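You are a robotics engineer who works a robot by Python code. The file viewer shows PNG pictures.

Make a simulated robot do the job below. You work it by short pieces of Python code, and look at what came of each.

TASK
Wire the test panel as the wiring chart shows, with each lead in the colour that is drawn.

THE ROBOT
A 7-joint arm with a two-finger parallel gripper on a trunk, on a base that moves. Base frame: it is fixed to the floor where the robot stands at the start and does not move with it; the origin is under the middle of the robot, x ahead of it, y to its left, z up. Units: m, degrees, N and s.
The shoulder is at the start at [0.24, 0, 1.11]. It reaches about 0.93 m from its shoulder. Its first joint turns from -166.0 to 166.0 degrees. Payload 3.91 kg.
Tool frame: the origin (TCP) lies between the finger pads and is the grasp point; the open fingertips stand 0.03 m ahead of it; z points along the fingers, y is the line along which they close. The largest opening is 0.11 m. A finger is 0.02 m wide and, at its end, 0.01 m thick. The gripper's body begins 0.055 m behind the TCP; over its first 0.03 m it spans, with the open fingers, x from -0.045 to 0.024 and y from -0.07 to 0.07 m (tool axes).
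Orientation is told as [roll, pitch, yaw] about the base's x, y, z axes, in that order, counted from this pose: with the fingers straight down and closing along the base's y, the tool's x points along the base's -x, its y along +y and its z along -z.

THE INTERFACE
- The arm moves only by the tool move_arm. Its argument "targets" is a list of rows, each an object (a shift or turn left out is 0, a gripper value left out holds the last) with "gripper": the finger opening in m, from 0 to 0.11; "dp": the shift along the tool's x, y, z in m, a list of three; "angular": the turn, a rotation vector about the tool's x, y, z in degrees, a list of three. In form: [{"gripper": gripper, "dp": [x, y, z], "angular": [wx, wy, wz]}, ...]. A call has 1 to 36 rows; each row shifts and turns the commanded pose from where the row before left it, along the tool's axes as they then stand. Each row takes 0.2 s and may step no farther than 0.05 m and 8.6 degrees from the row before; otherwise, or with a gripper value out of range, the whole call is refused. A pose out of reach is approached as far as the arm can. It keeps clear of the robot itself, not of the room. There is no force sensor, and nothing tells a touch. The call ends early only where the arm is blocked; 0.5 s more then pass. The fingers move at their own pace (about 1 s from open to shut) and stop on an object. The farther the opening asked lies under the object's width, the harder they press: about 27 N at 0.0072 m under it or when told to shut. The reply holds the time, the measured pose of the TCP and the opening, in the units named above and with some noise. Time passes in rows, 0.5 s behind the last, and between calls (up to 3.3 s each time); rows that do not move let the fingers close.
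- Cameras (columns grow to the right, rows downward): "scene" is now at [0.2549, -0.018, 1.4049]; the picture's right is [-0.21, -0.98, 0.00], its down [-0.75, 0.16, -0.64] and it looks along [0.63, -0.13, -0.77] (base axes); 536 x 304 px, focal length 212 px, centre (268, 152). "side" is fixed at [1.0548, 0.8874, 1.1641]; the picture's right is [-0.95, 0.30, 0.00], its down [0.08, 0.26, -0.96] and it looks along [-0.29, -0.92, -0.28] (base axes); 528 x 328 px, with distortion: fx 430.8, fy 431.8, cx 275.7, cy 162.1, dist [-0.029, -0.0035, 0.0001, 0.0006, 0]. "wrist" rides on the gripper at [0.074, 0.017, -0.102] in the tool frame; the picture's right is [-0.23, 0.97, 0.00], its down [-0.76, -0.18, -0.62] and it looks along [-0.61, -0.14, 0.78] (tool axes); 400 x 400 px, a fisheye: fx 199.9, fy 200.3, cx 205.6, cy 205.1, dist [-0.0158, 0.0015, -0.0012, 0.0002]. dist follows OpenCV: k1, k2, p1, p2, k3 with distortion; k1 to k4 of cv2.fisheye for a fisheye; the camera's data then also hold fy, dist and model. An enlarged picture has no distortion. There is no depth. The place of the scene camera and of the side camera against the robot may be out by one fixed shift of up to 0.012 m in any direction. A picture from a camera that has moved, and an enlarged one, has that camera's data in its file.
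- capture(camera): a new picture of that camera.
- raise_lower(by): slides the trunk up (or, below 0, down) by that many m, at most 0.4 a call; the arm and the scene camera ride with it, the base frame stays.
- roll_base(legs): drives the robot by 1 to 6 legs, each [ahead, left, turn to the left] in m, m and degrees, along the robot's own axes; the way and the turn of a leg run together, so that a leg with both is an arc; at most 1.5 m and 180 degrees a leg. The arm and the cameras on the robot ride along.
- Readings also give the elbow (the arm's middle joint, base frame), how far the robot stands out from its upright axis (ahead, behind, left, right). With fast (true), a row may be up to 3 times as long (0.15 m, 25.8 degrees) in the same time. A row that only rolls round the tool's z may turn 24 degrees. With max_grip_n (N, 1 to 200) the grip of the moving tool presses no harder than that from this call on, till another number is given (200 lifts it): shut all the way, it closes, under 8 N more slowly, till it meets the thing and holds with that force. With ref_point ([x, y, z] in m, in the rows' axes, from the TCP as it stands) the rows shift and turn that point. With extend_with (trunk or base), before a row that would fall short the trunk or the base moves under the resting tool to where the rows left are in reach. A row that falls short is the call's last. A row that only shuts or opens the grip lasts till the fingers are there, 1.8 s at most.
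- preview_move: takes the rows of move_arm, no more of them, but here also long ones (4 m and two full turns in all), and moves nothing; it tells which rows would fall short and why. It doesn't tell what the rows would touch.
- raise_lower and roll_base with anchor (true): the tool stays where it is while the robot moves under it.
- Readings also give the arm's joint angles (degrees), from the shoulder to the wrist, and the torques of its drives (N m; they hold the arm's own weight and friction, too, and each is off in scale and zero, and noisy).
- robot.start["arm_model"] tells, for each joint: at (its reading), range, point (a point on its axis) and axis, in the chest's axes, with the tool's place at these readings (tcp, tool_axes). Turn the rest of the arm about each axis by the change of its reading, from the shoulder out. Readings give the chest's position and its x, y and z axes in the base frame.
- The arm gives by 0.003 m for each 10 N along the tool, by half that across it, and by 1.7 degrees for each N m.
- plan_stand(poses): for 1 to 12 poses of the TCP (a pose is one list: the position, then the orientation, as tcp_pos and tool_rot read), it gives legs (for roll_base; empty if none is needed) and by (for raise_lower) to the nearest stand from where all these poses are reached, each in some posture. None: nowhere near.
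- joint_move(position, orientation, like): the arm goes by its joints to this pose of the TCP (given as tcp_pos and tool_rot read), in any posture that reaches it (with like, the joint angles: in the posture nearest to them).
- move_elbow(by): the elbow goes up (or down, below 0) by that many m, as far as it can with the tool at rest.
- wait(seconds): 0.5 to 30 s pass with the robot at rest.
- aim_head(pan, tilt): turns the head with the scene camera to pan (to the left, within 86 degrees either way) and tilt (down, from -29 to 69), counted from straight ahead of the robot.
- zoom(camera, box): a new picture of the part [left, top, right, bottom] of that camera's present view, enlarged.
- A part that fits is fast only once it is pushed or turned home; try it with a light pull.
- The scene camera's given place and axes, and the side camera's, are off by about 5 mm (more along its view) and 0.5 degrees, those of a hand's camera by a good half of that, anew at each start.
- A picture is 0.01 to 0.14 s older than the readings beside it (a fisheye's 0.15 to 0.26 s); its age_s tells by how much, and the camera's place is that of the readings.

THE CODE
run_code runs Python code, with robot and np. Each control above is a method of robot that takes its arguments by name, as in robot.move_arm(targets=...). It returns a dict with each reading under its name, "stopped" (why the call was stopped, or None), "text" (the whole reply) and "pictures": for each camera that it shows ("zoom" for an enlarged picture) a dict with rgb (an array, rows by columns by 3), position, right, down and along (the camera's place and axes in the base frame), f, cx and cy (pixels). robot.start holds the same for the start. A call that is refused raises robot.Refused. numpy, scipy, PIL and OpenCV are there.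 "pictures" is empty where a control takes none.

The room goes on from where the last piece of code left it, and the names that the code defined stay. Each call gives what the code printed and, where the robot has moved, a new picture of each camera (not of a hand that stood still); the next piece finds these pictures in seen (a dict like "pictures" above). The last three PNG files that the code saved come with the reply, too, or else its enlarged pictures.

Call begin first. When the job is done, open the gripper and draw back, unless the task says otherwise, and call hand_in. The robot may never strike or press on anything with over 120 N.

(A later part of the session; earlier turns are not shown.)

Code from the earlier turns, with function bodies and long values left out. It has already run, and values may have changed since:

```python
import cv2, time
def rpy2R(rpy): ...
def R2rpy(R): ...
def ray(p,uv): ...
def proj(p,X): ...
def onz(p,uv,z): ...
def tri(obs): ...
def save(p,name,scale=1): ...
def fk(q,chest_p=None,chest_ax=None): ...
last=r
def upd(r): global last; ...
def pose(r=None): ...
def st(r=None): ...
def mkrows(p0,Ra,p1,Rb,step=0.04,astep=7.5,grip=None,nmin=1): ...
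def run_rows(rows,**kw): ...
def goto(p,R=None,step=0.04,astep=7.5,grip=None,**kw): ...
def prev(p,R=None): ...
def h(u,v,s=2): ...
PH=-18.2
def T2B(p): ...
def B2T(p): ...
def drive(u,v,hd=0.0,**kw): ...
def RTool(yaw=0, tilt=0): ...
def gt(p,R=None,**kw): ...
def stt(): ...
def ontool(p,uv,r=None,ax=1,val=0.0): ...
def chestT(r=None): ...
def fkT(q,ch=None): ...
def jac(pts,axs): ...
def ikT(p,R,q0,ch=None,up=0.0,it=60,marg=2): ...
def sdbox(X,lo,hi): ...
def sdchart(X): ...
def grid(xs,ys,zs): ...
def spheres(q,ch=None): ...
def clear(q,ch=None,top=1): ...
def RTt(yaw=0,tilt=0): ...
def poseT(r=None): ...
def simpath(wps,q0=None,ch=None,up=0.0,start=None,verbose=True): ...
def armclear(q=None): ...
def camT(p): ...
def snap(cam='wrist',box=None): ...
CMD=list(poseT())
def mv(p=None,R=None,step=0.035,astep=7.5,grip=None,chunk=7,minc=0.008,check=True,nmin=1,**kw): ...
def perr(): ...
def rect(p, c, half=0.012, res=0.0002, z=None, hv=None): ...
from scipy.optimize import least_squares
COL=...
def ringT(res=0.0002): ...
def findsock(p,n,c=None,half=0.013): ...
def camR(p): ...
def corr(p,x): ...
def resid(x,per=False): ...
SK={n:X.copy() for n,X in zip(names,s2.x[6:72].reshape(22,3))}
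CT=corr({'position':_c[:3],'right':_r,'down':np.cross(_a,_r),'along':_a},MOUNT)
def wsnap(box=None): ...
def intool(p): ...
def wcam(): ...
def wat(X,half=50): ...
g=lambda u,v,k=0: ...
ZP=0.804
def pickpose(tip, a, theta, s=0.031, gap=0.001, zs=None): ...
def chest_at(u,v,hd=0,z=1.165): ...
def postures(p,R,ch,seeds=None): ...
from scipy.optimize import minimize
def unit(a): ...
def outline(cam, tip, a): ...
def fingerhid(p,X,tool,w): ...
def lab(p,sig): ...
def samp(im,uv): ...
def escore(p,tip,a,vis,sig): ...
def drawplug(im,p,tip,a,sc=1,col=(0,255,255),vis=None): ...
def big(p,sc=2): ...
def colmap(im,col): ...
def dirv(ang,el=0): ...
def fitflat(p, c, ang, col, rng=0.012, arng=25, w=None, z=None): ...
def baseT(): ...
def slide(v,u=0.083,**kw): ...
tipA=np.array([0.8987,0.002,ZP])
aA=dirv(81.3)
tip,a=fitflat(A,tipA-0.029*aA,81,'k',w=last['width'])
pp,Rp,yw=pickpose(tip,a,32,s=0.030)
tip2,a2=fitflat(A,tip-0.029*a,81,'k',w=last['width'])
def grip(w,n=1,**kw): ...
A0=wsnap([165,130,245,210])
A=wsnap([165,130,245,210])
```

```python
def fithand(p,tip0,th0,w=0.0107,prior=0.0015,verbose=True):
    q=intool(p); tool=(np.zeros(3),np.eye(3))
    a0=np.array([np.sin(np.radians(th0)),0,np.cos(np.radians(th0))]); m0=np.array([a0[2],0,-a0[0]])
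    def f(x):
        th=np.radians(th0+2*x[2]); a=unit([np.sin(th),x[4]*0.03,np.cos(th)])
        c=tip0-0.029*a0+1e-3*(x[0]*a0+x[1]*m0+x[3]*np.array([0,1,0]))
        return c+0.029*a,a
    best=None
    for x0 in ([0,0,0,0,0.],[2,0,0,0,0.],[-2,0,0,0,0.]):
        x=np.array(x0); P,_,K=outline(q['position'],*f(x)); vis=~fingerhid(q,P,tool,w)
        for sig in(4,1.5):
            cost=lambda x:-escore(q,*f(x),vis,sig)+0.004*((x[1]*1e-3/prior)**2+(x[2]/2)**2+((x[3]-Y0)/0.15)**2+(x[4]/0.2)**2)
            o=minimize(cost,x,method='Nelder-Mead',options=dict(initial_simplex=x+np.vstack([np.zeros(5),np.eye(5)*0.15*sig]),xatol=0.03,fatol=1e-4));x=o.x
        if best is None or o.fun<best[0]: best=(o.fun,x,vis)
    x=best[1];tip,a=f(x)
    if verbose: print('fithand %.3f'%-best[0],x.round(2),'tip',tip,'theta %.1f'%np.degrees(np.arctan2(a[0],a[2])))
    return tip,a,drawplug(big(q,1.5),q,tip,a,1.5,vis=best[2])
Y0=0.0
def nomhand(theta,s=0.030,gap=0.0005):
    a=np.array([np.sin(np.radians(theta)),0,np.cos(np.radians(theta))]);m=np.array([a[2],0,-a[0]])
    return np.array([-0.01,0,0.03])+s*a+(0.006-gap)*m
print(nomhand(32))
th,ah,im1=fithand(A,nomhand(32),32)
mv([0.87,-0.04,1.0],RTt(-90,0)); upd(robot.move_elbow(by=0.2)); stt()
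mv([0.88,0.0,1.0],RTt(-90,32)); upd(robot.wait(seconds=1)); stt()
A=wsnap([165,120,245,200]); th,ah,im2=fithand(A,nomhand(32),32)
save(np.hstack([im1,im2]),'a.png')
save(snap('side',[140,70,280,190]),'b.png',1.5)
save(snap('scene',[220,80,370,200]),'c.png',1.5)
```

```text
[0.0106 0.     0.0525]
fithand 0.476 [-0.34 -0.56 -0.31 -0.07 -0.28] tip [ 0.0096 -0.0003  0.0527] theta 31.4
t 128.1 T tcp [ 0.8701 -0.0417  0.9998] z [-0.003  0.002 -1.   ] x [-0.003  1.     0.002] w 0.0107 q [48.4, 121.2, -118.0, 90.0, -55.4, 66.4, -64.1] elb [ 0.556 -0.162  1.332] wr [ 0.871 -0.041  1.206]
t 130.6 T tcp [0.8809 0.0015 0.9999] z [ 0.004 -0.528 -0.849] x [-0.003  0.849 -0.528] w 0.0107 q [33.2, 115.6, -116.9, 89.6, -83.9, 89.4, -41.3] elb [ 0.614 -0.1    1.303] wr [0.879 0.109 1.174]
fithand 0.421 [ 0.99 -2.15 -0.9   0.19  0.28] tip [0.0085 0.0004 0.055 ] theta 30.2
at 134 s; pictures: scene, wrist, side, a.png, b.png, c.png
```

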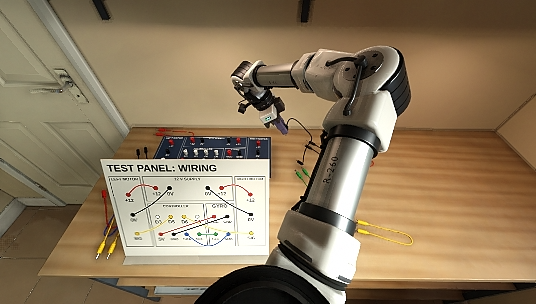

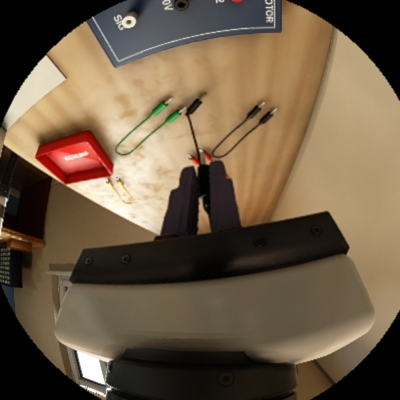

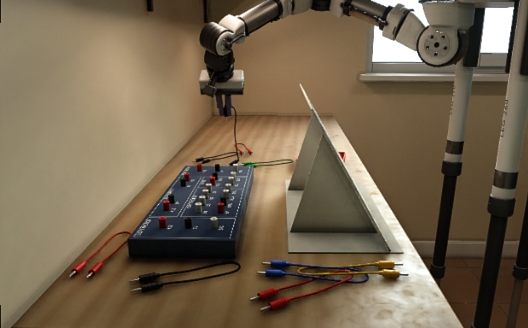

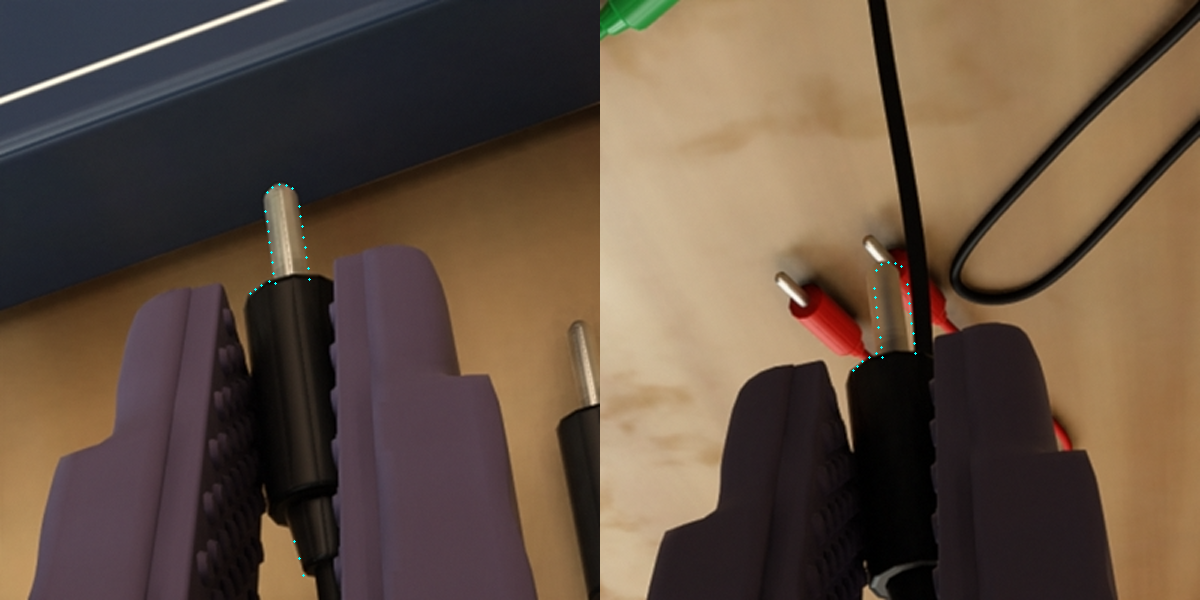

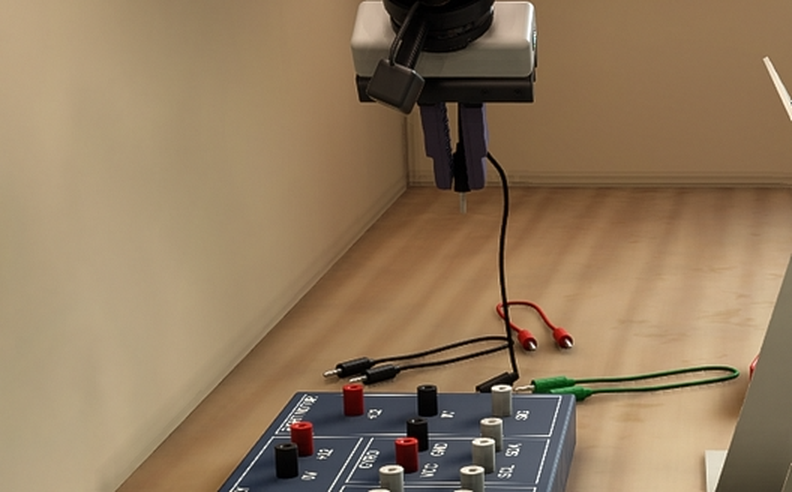

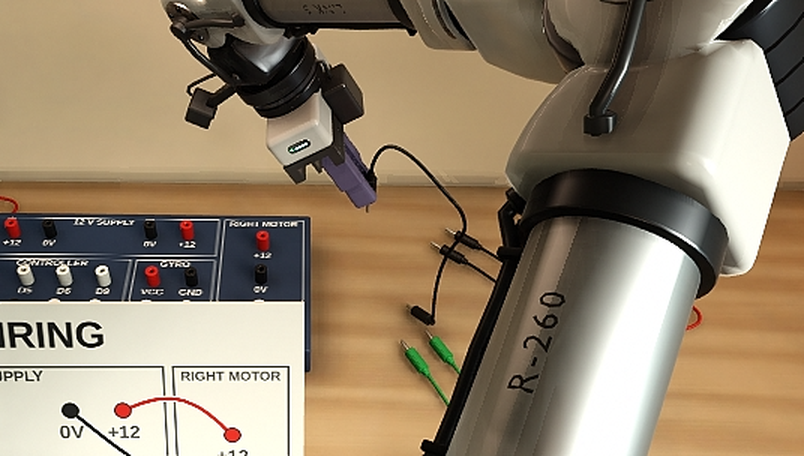

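```python
def fingerhid(p,X,tool,w):
    P_,R_=tool; o=R_.T@(p['position']-P_); Xt=(X-P_)@R_
    hid=np.zeros(len(X),bool); yi=max(w/2+0.0003,0.0068)
    d=o-Xt; d/=np.linalg.norm(d,axis=1)[:,None]
    for t in np.arange(0,0.07,0.001):
        Y=Xt+d*t
        hid|=(np.abs(Y[:,0])<0.0105)&(np.abs(Y[:,1])>yi)&(np.abs(Y[:,1])<yi+0.016)&(Y[:,2]<0.0305)
    return hid
USED=set()
def locate(ps,verbose=True,thr=0.8):
    # refine the camera pose against the empty sockets; returns the tool pose in the bench frame
    obs=[]
    for p in ps:
        for n in SK:
            if n in USED: continue
            f=findsock(p,n,half=0.0115)
            if f and f[1]>(thr if COL[n]!='k' else thr-0.1): obs.append((p,n,f[0],f[1]))
    def res(x): return np.concatenate([(proj(corr(p,x),SK[n])[0]-uv)/(0.3*p['f']/400) for p,n,uv,_ in obs]+[x[:3]/0.001,x[3:]/0.002])
    x=least_squares(res,np.zeros(6),loss='soft_l1').x if obs else np.zeros(6)
    q=corr(ps[0],x); Rt=camR(q)@camR(CT).T; Pt=q['position']-Rt@CT['position']
    if verbose: print('locate',[(n,round(s_,2)) for _,n,_,s_ in obs],(x[:3]*1e3).round(1),'rms %.2f'%np.sqrt(np.mean(res(x)[:-6]**2)) if obs else '')
    return Pt,Rt,x
def inspose(n,th,ah,yaw,hh):
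    theta=np.degrees(np.arctan2(ah[0],ah[2])); R=RTt(yaw,theta)
    return SK[n]+[0,0,hh]-R@th,R
th,ah,im1=fithand(A,nomhand(32),32)
th=nomhand(32);ah=np.array([np.sin(np.radians(32)),0,np.cos(np.radians(32))])
p,R=inspose('GGND',th,ah,-90,0.05)
mv(p,R,step=0.02); mv(inspose('GGND',th,ah,-90,0.012)[0],step=0.02); upd(robot.wait(seconds=0.7)); stt(); print(clear(last['joint angles'],top=2),perr())
W=wsnap([100,30,300,230]); A=wsnap([165,105,245,185])
Pt,Rt,x=locate([W,A]); th1,ah1,im=fithand(A,th,32)
print('tip-socket mm',(Pt+Rt@th1-SK['GGND'])*1e3,'axis',Rt@ah1)
save(np.hstack([big(W,1.5),im]),'a.png')
save(snap('side',[180,140,268,195]),'b.png',1.5)
save(snap('scene',[200,100,320,190]),'c.png',1.5)
```

```text
fithand 0.356 [ 2.79 -0.87  0.46  0.02 -0.09] tip [ 0.0117 -0.0001  0.0551] theta 32.9
t 141.6 T tcp [0.8887 0.1762 0.9173] z [ 0.003 -0.528 -0.849] x [-0.001  0.849 -0.528] w 0.0107 q [10.6, 101.1, -117.1, 74.6, -87.5, 94.9, -30.1] elb [0.678 0.018 1.215] wr [0.887 0.285 1.091]
[(0.075, 'chart', 'fore'), (0.108, 'panel', 'cam')] (array([0.3, 1. , 0.1]), array([ 0.1 , -0.08,  0.15]))
locate [('SCL', 0.94), ('D9', 0.94), ('S0R', 0.8), ('S12R', 0.92), ('VCC', 0.95), ('GSCL', 0.93), ('GSDA', 0.89), ('R12', 0.8), ('VCC', 0.94)] [-1.1 -0.5 -1.9] rms 0.62
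fithand 0.450 [ 0.06 -1.03  0.05 -0.04 -0.1 ] tip [ 0.0098 -0.0001  0.0531] theta 32.1
tip-socket mm [-0.2088  1.6201 10.2372] axis [-0.003   0.0043 -1.    ]
at 145 s; pictures: scene, wrist, side, a.png, b.png, c.png
```

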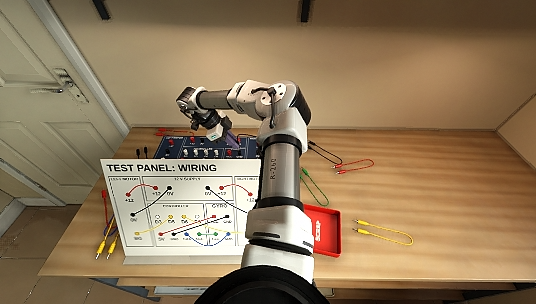

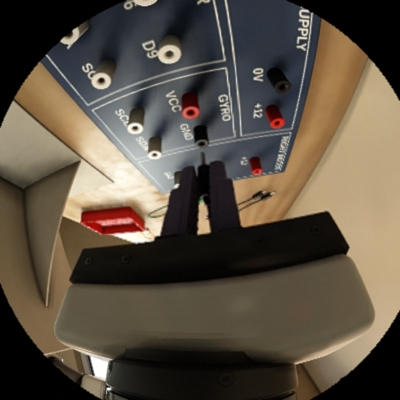

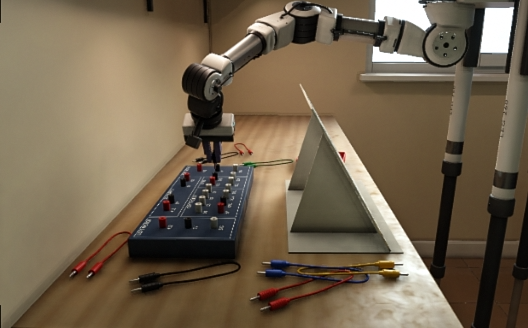

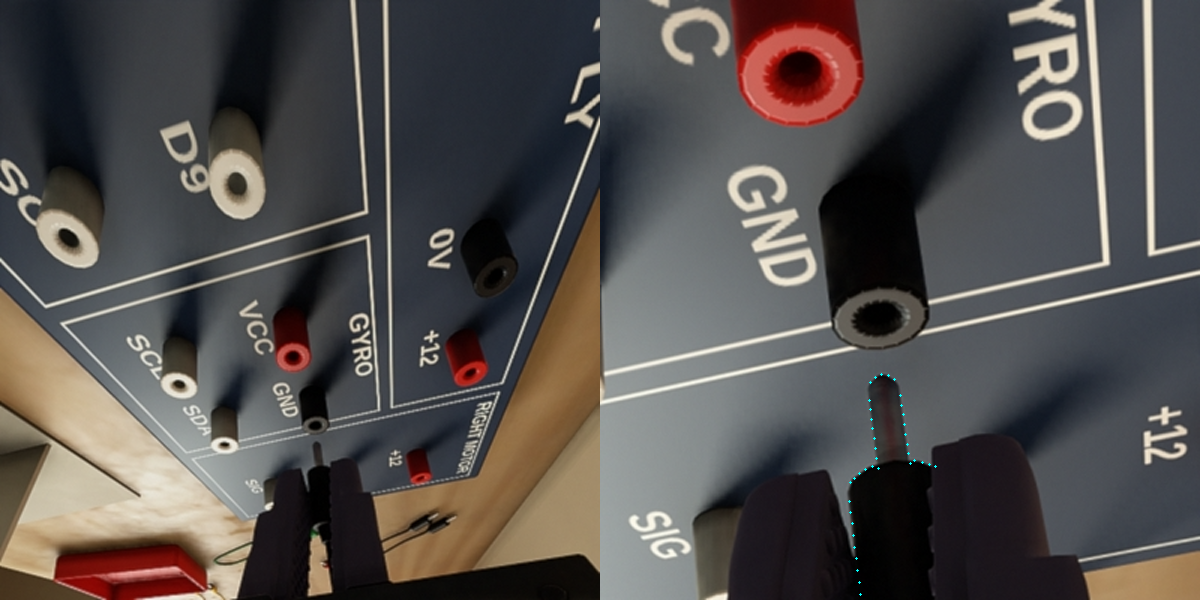

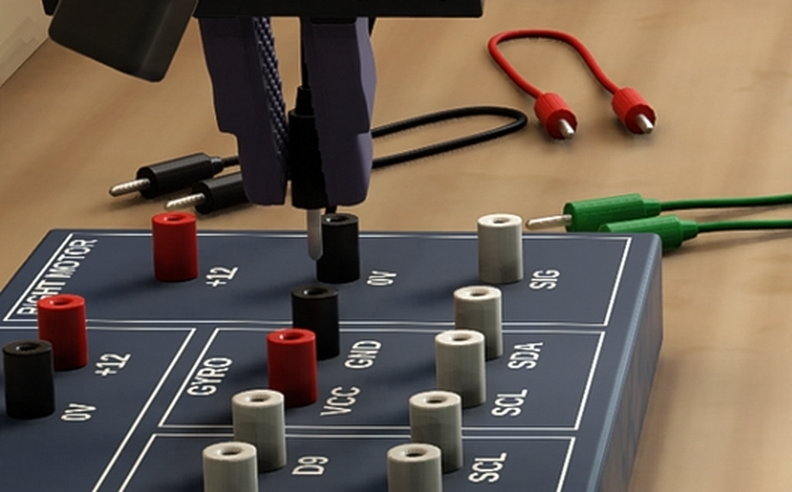

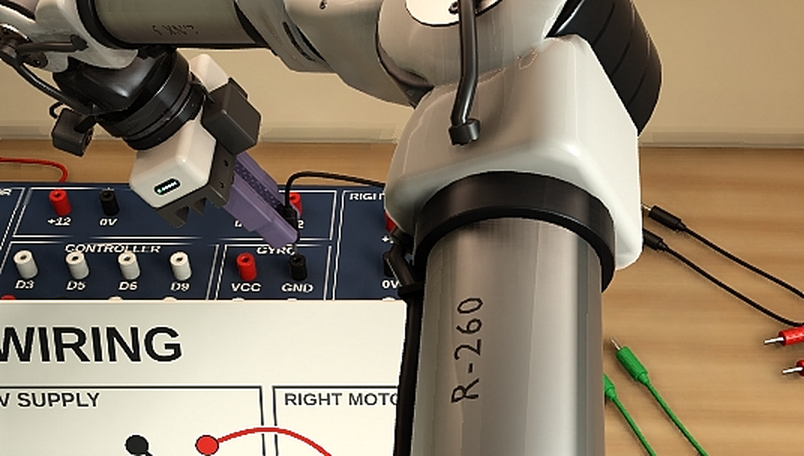

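```python
def force(tau0,tip=None):
    pts,axs,_=fkT(last['joint angles']); X=pts[7] if tip is None else tip
    J=np.cross(axs,X-pts[:7]); w=np.array([1,1,1,1,2.5,2.5,2.5])
    return np.linalg.lstsq(J*w[:,None],-(np.array(last['joint torques'])-tau0)*w,rcond=None)[0]
def gauge(n,th,theta,refit=True):
    upd(robot.wait(seconds=0.5))
    W=wsnap([100,30,300,230]); A=wsnap([165,105,245,185])
    Pt,Rt,x=locate([W,A],verbose=False)
    a=np.array([np.sin(np.radians(theta)),0,np.cos(np.radians(theta))]);t=th
    if refit: t,a,im=fithand(A,th,theta)
    else: im=drawplug(big(A,1.5),intool(A),t,a,1.5)
    q=corr(A,x)
    for r_ in(0.0063,0.003):
        for u,v in proj(q,SK[n]+r_*np.array([dirv(k) for k in range(0,360,15)])): cv2.circle(im,(int((u+.5)*1.5),int((v+.5)*1.5)),1,(255,255,0),-1)
    e=Pt+Rt@t-SK[n]; print('tip-socket mm',(e*1e3).round(1),'axis',(Rt@a).round(3),'camfix',(x[:3]*1e3).round(1))
    return e,t,a,im
e=Pt+Rt@th1-SK['GGND']
mv(CMD[0]-e+[0,0,0.002])
e,th1,ah1,im=gauge('GGND',th,32)
s1=snap('side',[180,140,268,195])
mv(CMD[0]-[e[0],e[1],0]); p0=CMD[0]-[0,0,e[2]]; tau0=np.array(last['joint torques'])
for d in (0.001,0.003,0.005,0.007):
    mv(p0-[0,0,d],check=False); F=force(tau0,SK['GGND']); print(d,perr()[0],F.round(1))
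    if F[2]>12: break
e,_,_,im2=gauge('GGND',th1,32,refit=False)
save(np.hstack([im,im2]),'a.png')
save(np.hstack([s1['rgb'],snap('side',[180,140,268,195])['rgb']]),'b.png',1.3)
```

```text
fithand 0.430 [ 0.06 -1.02 -0.03 -0.04 -0.12] tip [ 0.0097 -0.0001  0.0531] theta 31.9
tip-socket mm [ 0.  -0.   2.3] axis [-0.003  0.001 -1.   ] camfix [-0.6 -1.7 -1.4]
0.001 [-0.3  0.4 -0.8] [0.  0.4 1.3]
0.003 [0.7 0.5 2.1] [0.2 2.6 3.1]
0.005 [0.5 2.3 2. ] [1.1 3.6 1.6]
0.007 [0.5 2.  1.7] [0.4 3.1 3.9]
tip-socket mm [ 0.4  0.7 -5. ] axis [ 0.002  0.007 -1.   ] camfix [ 0.3 -2.2 -1.1]
at 157 s; pictures: scene, wrist, side, a.png, b.png
```

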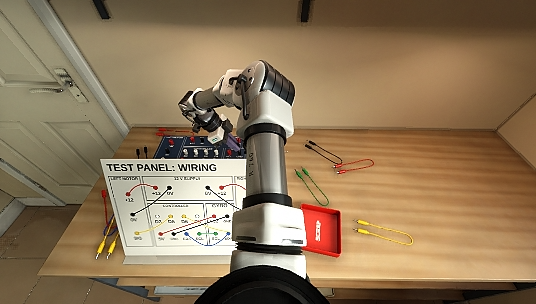

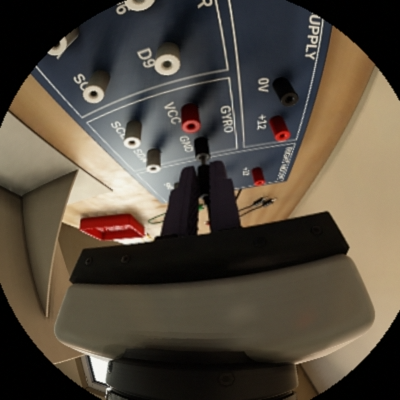

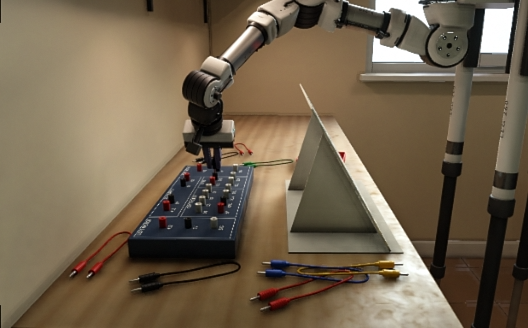

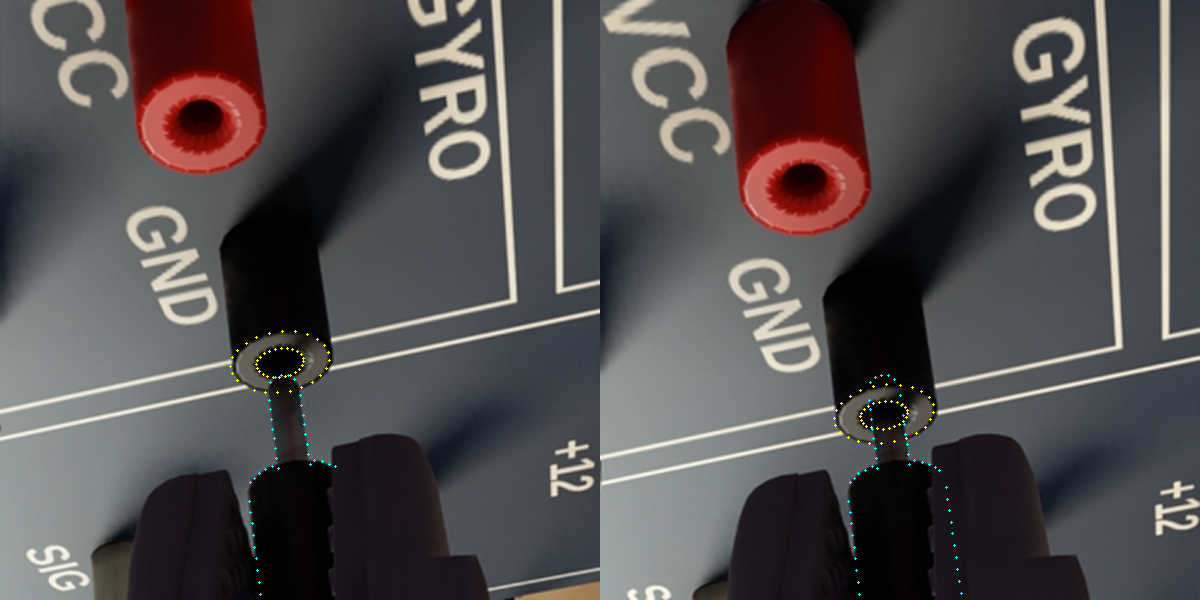

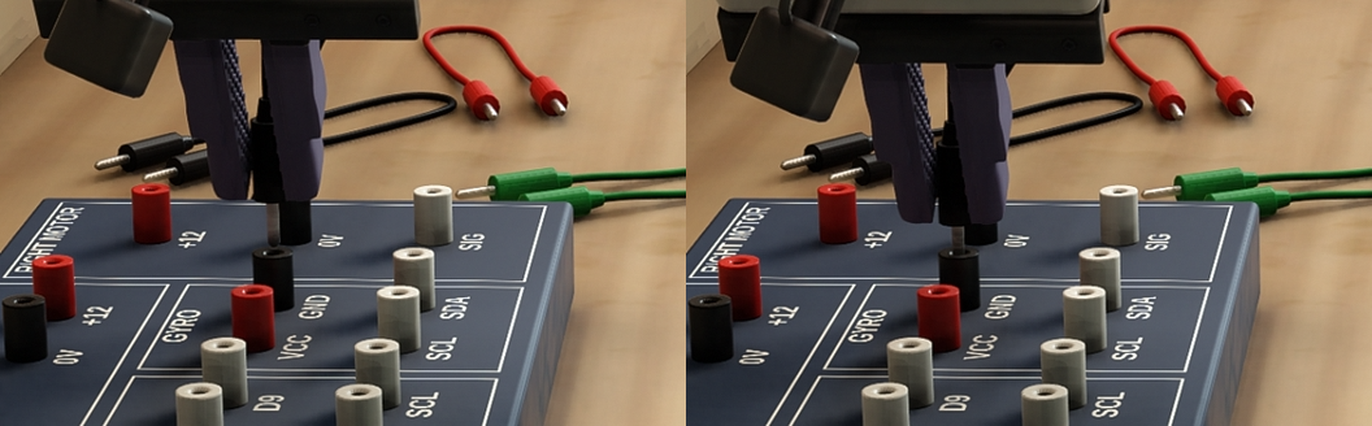

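```python
for d in (0.009,0.011,0.013,0.015,0.017,0.019,0.020,0.021):
    mv(p0-[0,0,d],check=False); F=force(tau0,SK['GGND']); print(d,perr(),F.round(1))
    if F[2]>13: break
USED.add('GGND')
e,_,_,im2=gauge('GGND',th1,32,refit=False)
save(im2,'a.png')
save(snap('side',[180,140,268,195]),'b.png',1.5)
```

```text
0.009 (array([-0.2,  2.5, -1.2]), array([ 0.5 , -0.34,  0.11])) [3.1 3.7 1.5]
0.011 (array([1.6, 2.2, 1.3]), array([ 0.5 , -0.17,  0.21])) [1.2 3.1 3.5]
0.013 (array([-0.7,  0.8,  3.1]), array([ 0.4 , -0.43,  0.16])) [3.  3.2 4.3]
pose err mm [0.2 2.  3.9] deg [ 0.3  -0.42  0.16]
0.015 (array([0.2, 2. , 3.9]), array([ 0.3 , -0.42,  0.16])) [1.8 2.4 6.4]
pose err mm [0.3 2.4 4.1] deg [ 0.1  -0.25 -0.04]
0.017 (array([0.3, 2.4, 4.1]), array([ 0.1 , -0.25, -0.04])) [1.8 0.8 7.4]
0.019 (array([1.7, 1.5, 2.6]), array([ 0.2 , -0.26, -0.04])) [2.4 2.5 7.3]
pose err mm [1.7 1.3 3.4] deg [ 0.3  -0.34  0.11]
0.02 (array([1.7, 1.3, 3.4]), array([ 0.3 , -0.34,  0.11])) [2.3 2.6 7.6]
pose err mm [0.3 0.7 5.4] deg [ 0.2  -0.42  0.16]
0.021 (array([0.3, 0.7, 5.4]), array([ 0.2 , -0.42,  0.16])) [2.6 2.4 8.4]
tip-socket mm [  0.6   0.7 -15.3] axis [ 0.008  0.002 -1.   ] camfix [ 0.7 -1.4 -0.8]
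at 166 s; pictures: scene, wrist, side, a.png, b.png
```

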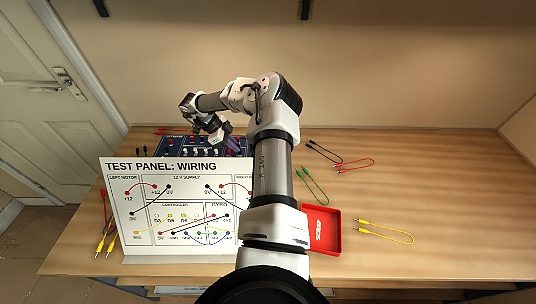

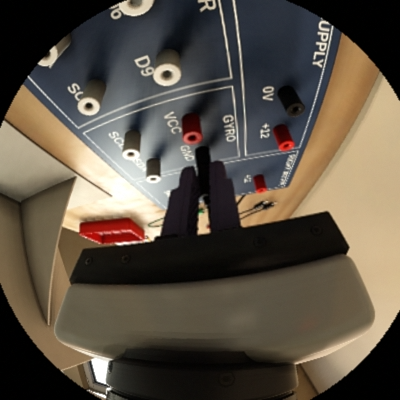

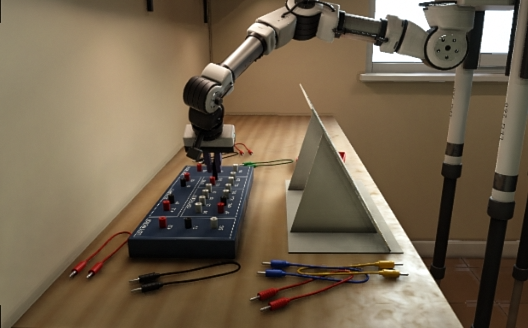

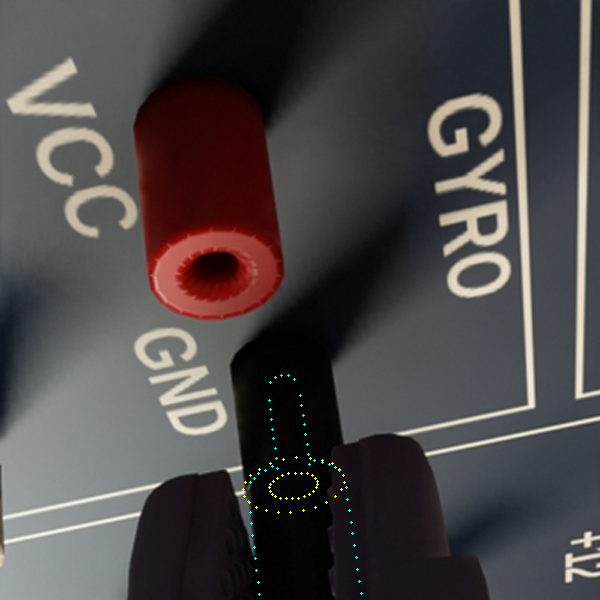

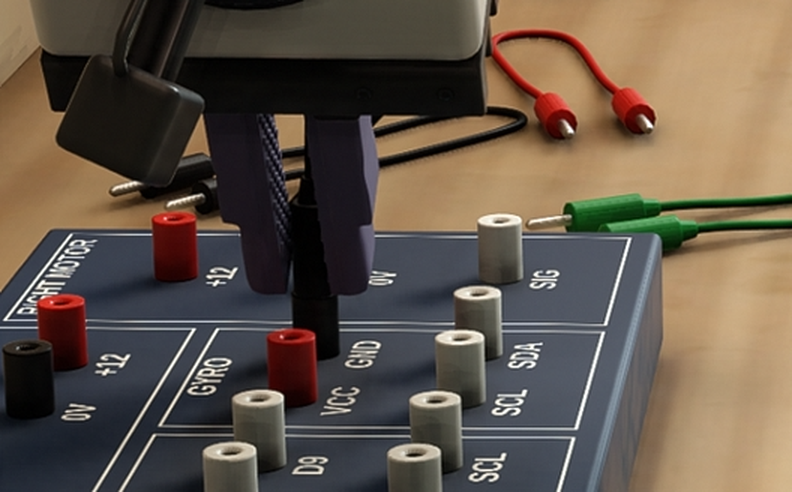

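```python
def mvq(p,R=None,**kw):
    pa,Ra=CMD; R=Ra if R is None else R
    r=upd(robot.move_arm(targets=mkrows(pa,Ra,p,R,**kw)))
    if r.get('stopped'): CMD[:]=poseT(); raise RuntimeError('stopped '+r['text'])
    CMD[:]=[np.array(p,float),R]; return r
for d in (0.023,0.025,0.027):
    mvq(p0-[0,0,d]); F=force(tau0,SK['GGND']); print(d,perr(),F.round(1))
    e,_,_,im2=gauge('GGND',th1,32,refit=False)
    if F[2]>14: break
mvq(p0-[0,0,0.017]); print(force(tau0,SK['GGND']).round(1))
e,_,_,im2=gauge('GGND',th1,32,refit=False)
s=snap('side',[195,155,239,183]); save((255*(s['rgb']/255.)**0.55).astype(np.uint8),'b.png',1.5)
```

```text
0.023 (array([0.3, 0.8, 7.3]), array([ 0.2 , -0.42,  0.06])) [ 1.4  1.9 11.4]
tip-socket mm [  0.6   0.7 -15.2] axis [ 0.008 -0.001 -1.   ] camfix [-1.3 -1.6 -1.3]
0.025 (array([0.2, 0.9, 9.2]), array([-0.  , -0.59,  0.17])) [ 0.5  1.2 15. ]
tip-socket mm [  0.5   0.5 -15.4] axis [ 0.007 -0.004 -1.   ] camfix [ 1.  -1.  -0.3]
[1.2 2.5 2.9]
tip-socket mm [  0.5   0.6 -15.5] axis [ 0.002  0.006 -1.   ] camfix [-0.2 -1.1 -0.6]
at 172 s; pictures: scene, wrist, side, b.png
```

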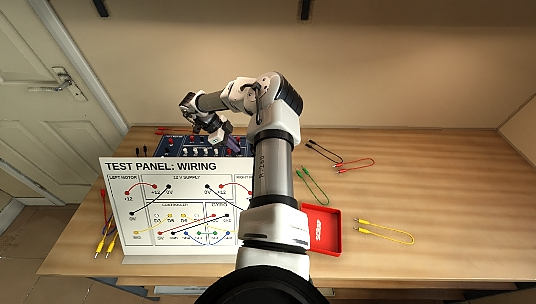

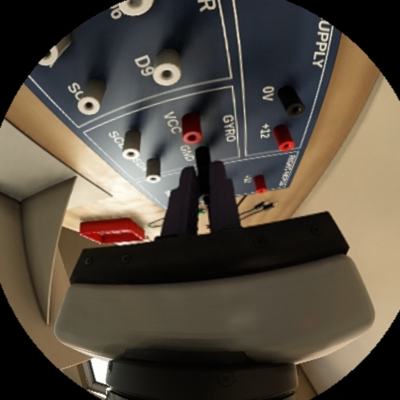

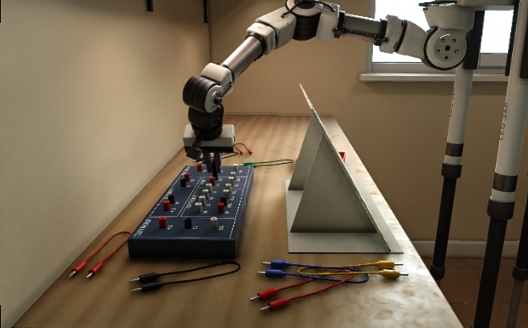

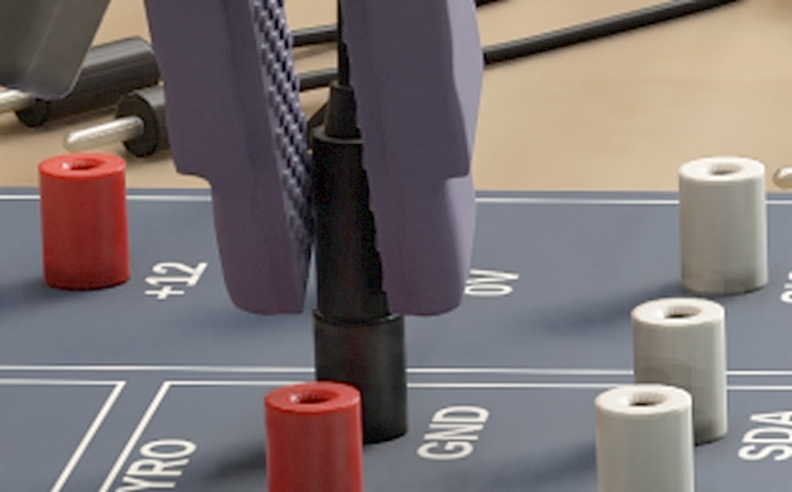

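```python
mvq(p0-[0,0,0.0135]); print('pull',force(tau0,SK['GGND']).round(1))
e,_,_,im2=gauge('GGND',th1,32,refit=False)
mvq(p0-[0,0,0.022]); print(force(tau0,SK['GGND']).round(1))
mvq(p0-[0,0,0.0165])
print(grip(0.022))
p,R=CMD
mv(p-R[:,2]*0.04+[0,0,0.01],step=0.02)
mv([0.89,0.16,1.02],RTt(-90,0)); mv([0.89,0.0,1.0],RTt(-90,0),grip=0.11); upd(robot.wait(seconds=1)); stt()
B=wsnap([110,40,310,240]); save(B,'a.png',2)
save(snap('side',[150,110,282,192]),'b.png',1.5)
save(snap('scene',[200,100,340,190]),'c.png',1.5)
```

```text
pull [ 2.9  2.8 -3. ]
tip-socket mm [  0.4   0.6 -15.5] axis [-0.     0.008 -1.   ] camfix [ 0.1 -1.1 -1.5]
[0.7 0.7 9.1]
0.0216
t 180.7 T tcp [0.8905 0.0028 0.9981] z [-0.     0.002 -1.   ] x [-0.     1.     0.002] w 0.11 q [46.7, 109.2, -105.3, 86.9, -69.5, 76.5, -54.9] elb [ 0.584 -0.175  1.275] wr [0.889 0.003 1.204]
at 181 s; pictures: scene, wrist, side, a.png, b.png, c.png
```

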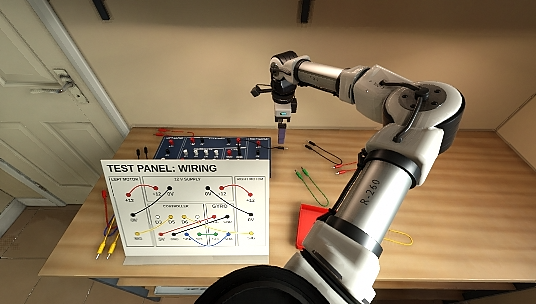

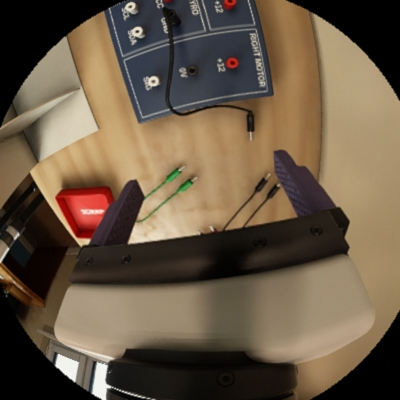

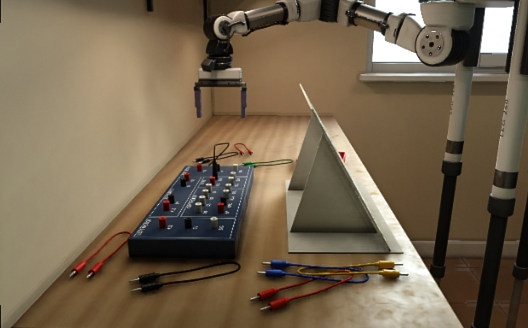

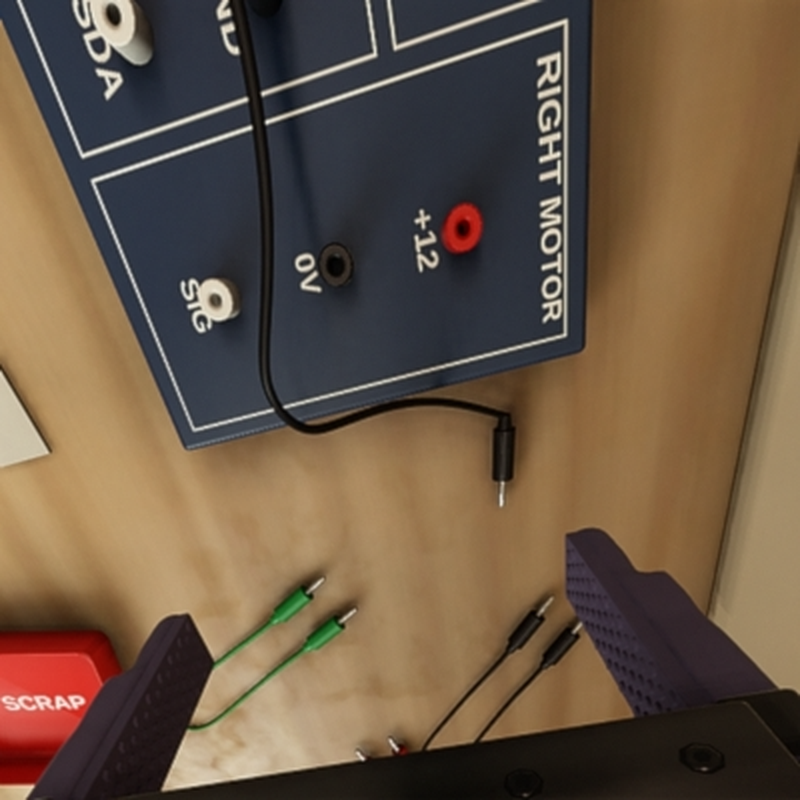

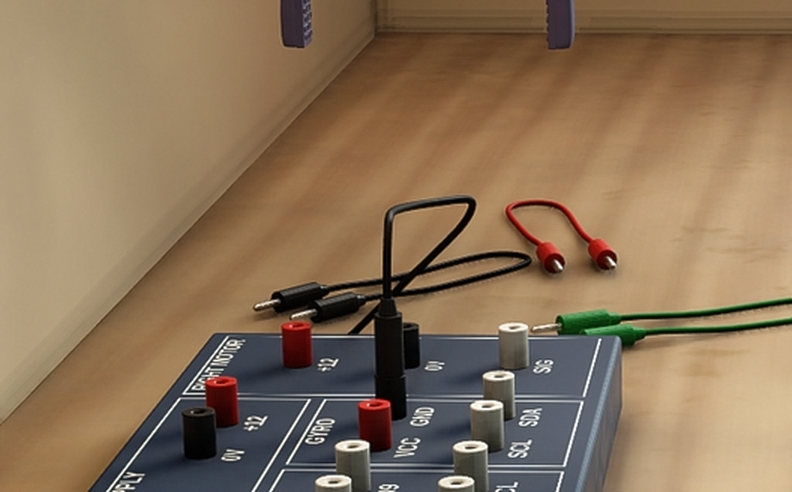

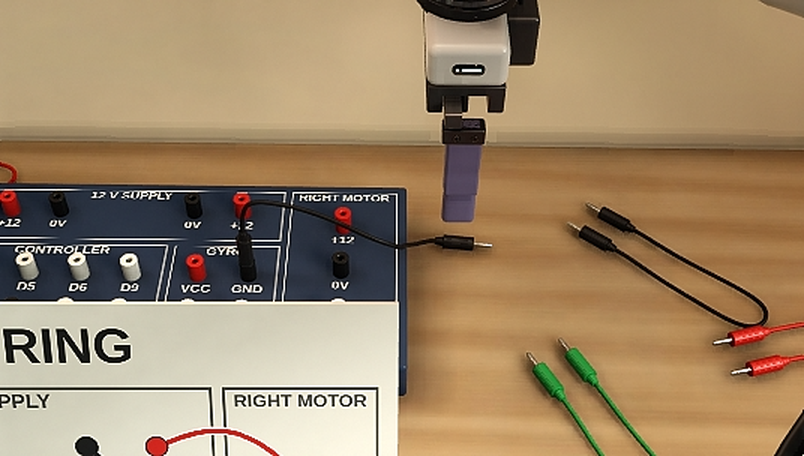

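```python
c=onz(B,h(503,455),ZP); t_=onz(B,h(501,505),ZP); ang=np.degrees(np.arctan2(*(t_-c)[[1,0]])); print(c,ang)
def yawto(yaw,p=None,tilt=0,**kw):
    # turn about the upright in steps, keeping the unwrapped yaw
    global YAW
    p0=CMD[0].copy(); p=p0 if p is None else np.array(p,float); n=int(np.ceil(abs(yaw-YAW)/100)) or 1; y0=YAW
    for i in range(1,n+1):
        YAW_=y0+(yaw-y0)*i/n; mv(p0+(p-p0)*i/n,RTt(YAW_,tilt),**kw); YAW=YAW_
YAW=-90
yawto(-180,[0.90,-0.03,0.99],grip=0.024)
def toppose(tip,a,s=0.029,gap=0.0015,zs=None):
    p,R,yw=pickpose(tip,a,90,s=s,gap=gap,zs=zs)
    a=unit([a[0],a[1],0]); return p-0.01*a,R,yw
a=dirv(ang); tip=c+0.029*a
pp,Rp,yw=toppose(tip,a); print(pp,yw)
yawto(yw,[pp[0],pp[1],0.96]); mv(pp+[0,0,0.05]); upd(robot.wait(seconds=0.7)); stt()
A=wat(c,40); tip,a=fitflat(A,c,ang,'k',w=last['width'])
save(drawplug(big(A,1.5),A,tip,a,1.5),'a.png')
```

```text
[ 0.9575 -0.0123  0.804 ] -96.98656186680695
[ 0.9575 -0.0123  0.8295] -276.98656186680694
t 189.1 T tcp [ 0.9583 -0.0118  0.8793] z [ 0.     0.003 -1.   ] x [-0.122 -0.993 -0.003] w 0.0246 q [33.2, 100.8, -122.4, 65.2, -64.6, 66.4, 120.3] elb [ 0.637 -0.119  1.219] wr [ 0.958 -0.014  1.085]
fitflat colour 0.86 edge 0.35 tip [ 0.955 -0.04   0.804] ang -97.4
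at 189 s; pictures: scene, wrist, side, a.png
```

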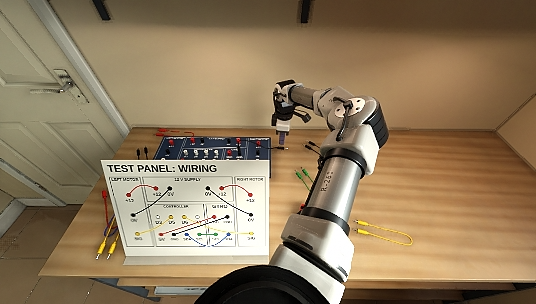

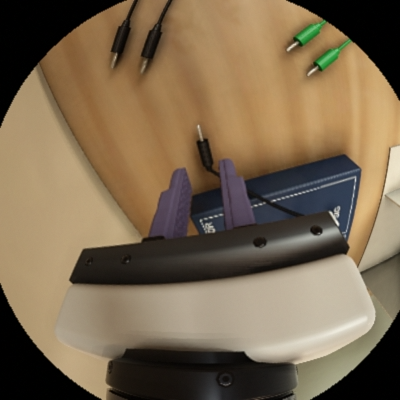

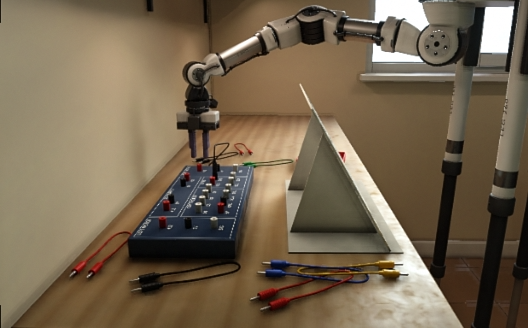

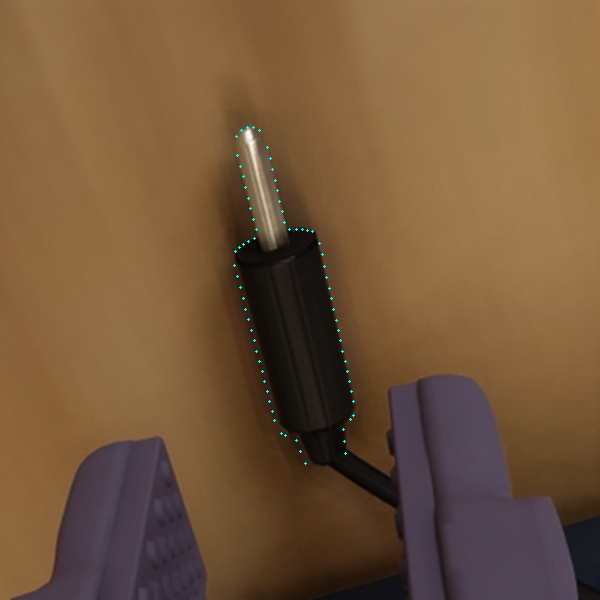

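```python
for uv in [(324,578),(293,604),(356,609),(326,634),(552,598),(527,628),(578,625),(560,648)]: print(onz(B,h(*uv),ZP))
pp,Rp,yw=toppose(tip,a)
mv(pp+[0,0,0.01],Rp,step=0.015); YAW=yw; mv(pp,Rp); print(grip(0.0)); print(grip(0.0))
mv(pp+[0,0,0.015])
for ang_ in (20,40):
    pq,Rq,yq=pickpose(np.array([0.895,-0.005,ZP])+0.029*dirv(ang_),dirv(ang_),34,s=0.030)
    print(ang_,pq,[(q.round(0),c_) for q,c_ in postures(pq,Rq,chestT(),seeds=(-120,))])
```

```text
[ 0.841  -0.0608  0.804 ]
[ 0.8157 -0.0742  0.804 ]
[ 0.8551 -0.0872  0.804 ]
[ 0.8301 -0.1015  0.804 ]
[ 0.9814 -0.108   0.804 ]
[ 0.9643 -0.1276  0.804 ]
[ 0.998  -0.1329  0.804 ]
[ 0.9859 -0.1494  0.804 ]
0.0104
0.0104
20 [ 0.8759 -0.0119  0.8241] [(array([  55.,  102., -139.,  110.,  -27.,  -28.,  -47.]), (0.006, 'panel', 'body')), (array([  74.,   77., -116.,  110., -161.,   25.,   58.]), (0.007, 'panel', 'body')), (array([  67.,   89., -125.,  110.,   -2.,  -23.,  -87.]), (0.006, 'panel', 'body')), (array([  53.,  104., -142.,  110.,  150.,   29.,  140.]), (0.006, 'panel', 'body'))]
40 [ 0.8795 -0.018   0.8241] [(array([  69.,   87., -122.,  100.,  -42.,    5.,  -60.]), (0.019, 'table', 'body')), (array([  66.,   92., -127.,  100., -155.,   -5.,   56.]), (0.02, 'table', 'body')), (array([  66.,   92., -127.,  100.,   29.,    5., -127.]), (0.02, 'table', 'body')), (array([  70.,   86., -121.,  100.,  129.,   -6.,  128.]), (0.02, 'table', 'body'))]
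at 192 s; pictures: scene, wrist, side
```

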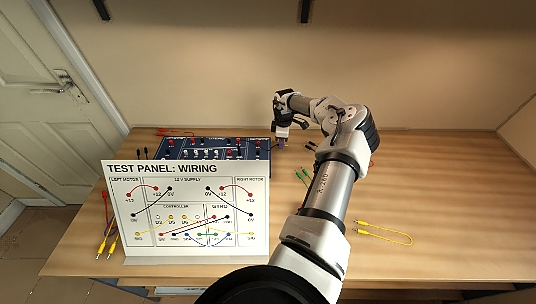

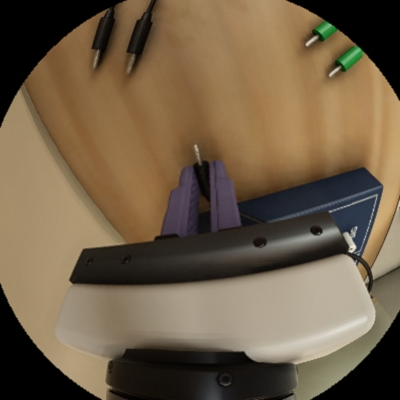

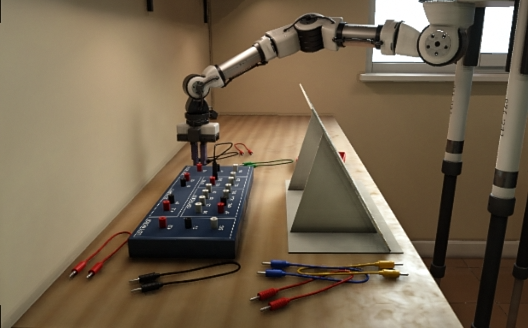

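```python
def tiltpath(tip,a,th0=90,th1=35,gap=0.002,n=6,s1=0.030):
    out=[]
    for t in np.linspace(0,1,n+1):
        th_=th0+(th1-th0)*t; s_=0.039+(s1-0.039)*t
        p,R,yw=pickpose(tip,a,th_,s=s_,gap=gap); out.append((p,R))
    return out
for ang_ in (55,70):
    tp=np.array([0.905,-0.012,ZP])+0.029*dirv(ang_)
    w=tiltpath(tp,dirv(ang_),n=3)
    print(ang_); simpath([(w[0][0]+[0,0,0.015],RTt(-200)),(w[0][0]+[0,0,0.015],w[0][1])]+w)
```

```text
55
  sim [ 0.905 -0.012  0.845] (0.061, 'wall', 'body') err 0.0002 lim 24 [  41.   98. -119.   80.  -75.   64.   53.] elb [ 0.61 -0.16  1.2 ]
  sim [ 0.905 -0.012  0.845] (0.062, 'panel', 'body') err 0.0000 lim 29 [  43.   95. -115.   80.  -80.   67.  -21.] elb [ 0.61 -0.17  1.18]
  sim [ 0.905 -0.012  0.83 ] (0.047, 'panel', 'body') err 0.0000 lim 32 [  42.   94. -115.   79.  -80.   66.  -21.] elb [ 0.61 -0.17  1.18]
  sim [ 0.901 -0.018  0.832] (0.05, 'panel', 'body') err 0.0000 lim 33 [  54.   90. -111.   86.  -80.   53.  -27.] elb [ 0.56 -0.22  1.15]
  sim [ 0.897 -0.023  0.83 ] (0.049, 'table', 'body') err 0.0000 lim 38 [  64.   80. -106.   89.  -76.   44.  -40.] elb [ 0.5  -0.25  1.1 ]
  sim [ 0.894 -0.028  0.825] (0.022, 'table', 'body') err 0.0000 lim 43 [ 72.  66. -99.  87. -67.  42. -61.] elb [ 0.45 -0.25  1.02]
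70
  sim [ 0.905 -0.012  0.845] (0.061, 'wall', 'body') err 0.0002 lim 24 [  41.   98. -119.   80.  -75.   64.   53.] elb [ 0.61 -0.16  1.2 ]
  sim [ 0.905 -0.012  0.845] (0.062, 'panel', 'body') err 0.0000 lim 29 [  43.   95. -114.   80.  -80.   68.  -36.] elb [ 0.61 -0.17  1.18]
  sim [ 0.905 -0.012  0.83 ] (0.047, 'panel', 'body') err 0.0000 lim 32 [  42.   93. -115.   79.  -81.   67.  -36.] elb [ 0.61 -0.17  1.17]
  sim [ 0.903 -0.019  0.832] (0.05, 'panel', 'body') err 0.0000 lim 34 [  53.   88. -108.   82.  -76.   58.  -47.] elb [ 0.56 -0.21  1.14]
  sim [ 0.9   -0.025  0.83 ] (0.049, 'table', 'body') err 0.0000 lim 41 [  61.   78. -102.   80.  -68.   55.  -62.] elb [ 0.52 -0.24  1.08]
  sim [ 0.898 -0.031  0.825] (0.022, 'table', 'body') err 0.0000 lim 48 [ 65.  66. -94.  75. -58.  58. -79.] elb [ 0.49 -0.23  1.02]
at 192 s; pictures: none, as the robot has not moved
```

```python
ang_=55; a=dirv(ang_); tp=np.array([0.905,-0.012,ZP])+0.029*a
w=tiltpath(tp,a,n=6)
yawto(ang_-180,w[0][0]+[0,0,0.015])
mv(w[0][0]-[0,0,0.0005],w[0][1],step=0.01)
print(grip(0.015))
A0=wsnap([165,110,245,190])
for p,R in w[1:]: mv(p,R,astep=5)
upd(robot.wait(seconds=0.7)); stt()
A=wsnap([165,120,245,200]); tip,a=fitflat(A,tp-0.029*a,ang_,'k',w=last['width'])
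save(np.hstack([big(A0,1.5),drawplug(big(A,1.5),A,tip,a,1.5)]),'a.png')
save(snap('scene',[220,100,360,190]),'c.png',1.5)
```

```text
0.0145
t 205.9 T tcp [ 0.8948 -0.0288  0.8253] z [ 0.468  0.671 -0.575] x [0.329 0.472 0.818] w 0.0145 q [72.5, 65.8, -98.6, 87.2, -67.5, 42.4, -61.0] elb [ 0.453 -0.246  1.012] wr [ 0.798 -0.167  0.943]
fitflat colour 0.55 edge 0.31 tip [ 0.9143 -0.0002  0.804 ] ang 48.8
at 206 s; pictures: scene, wrist, side, a.png, c.png
```

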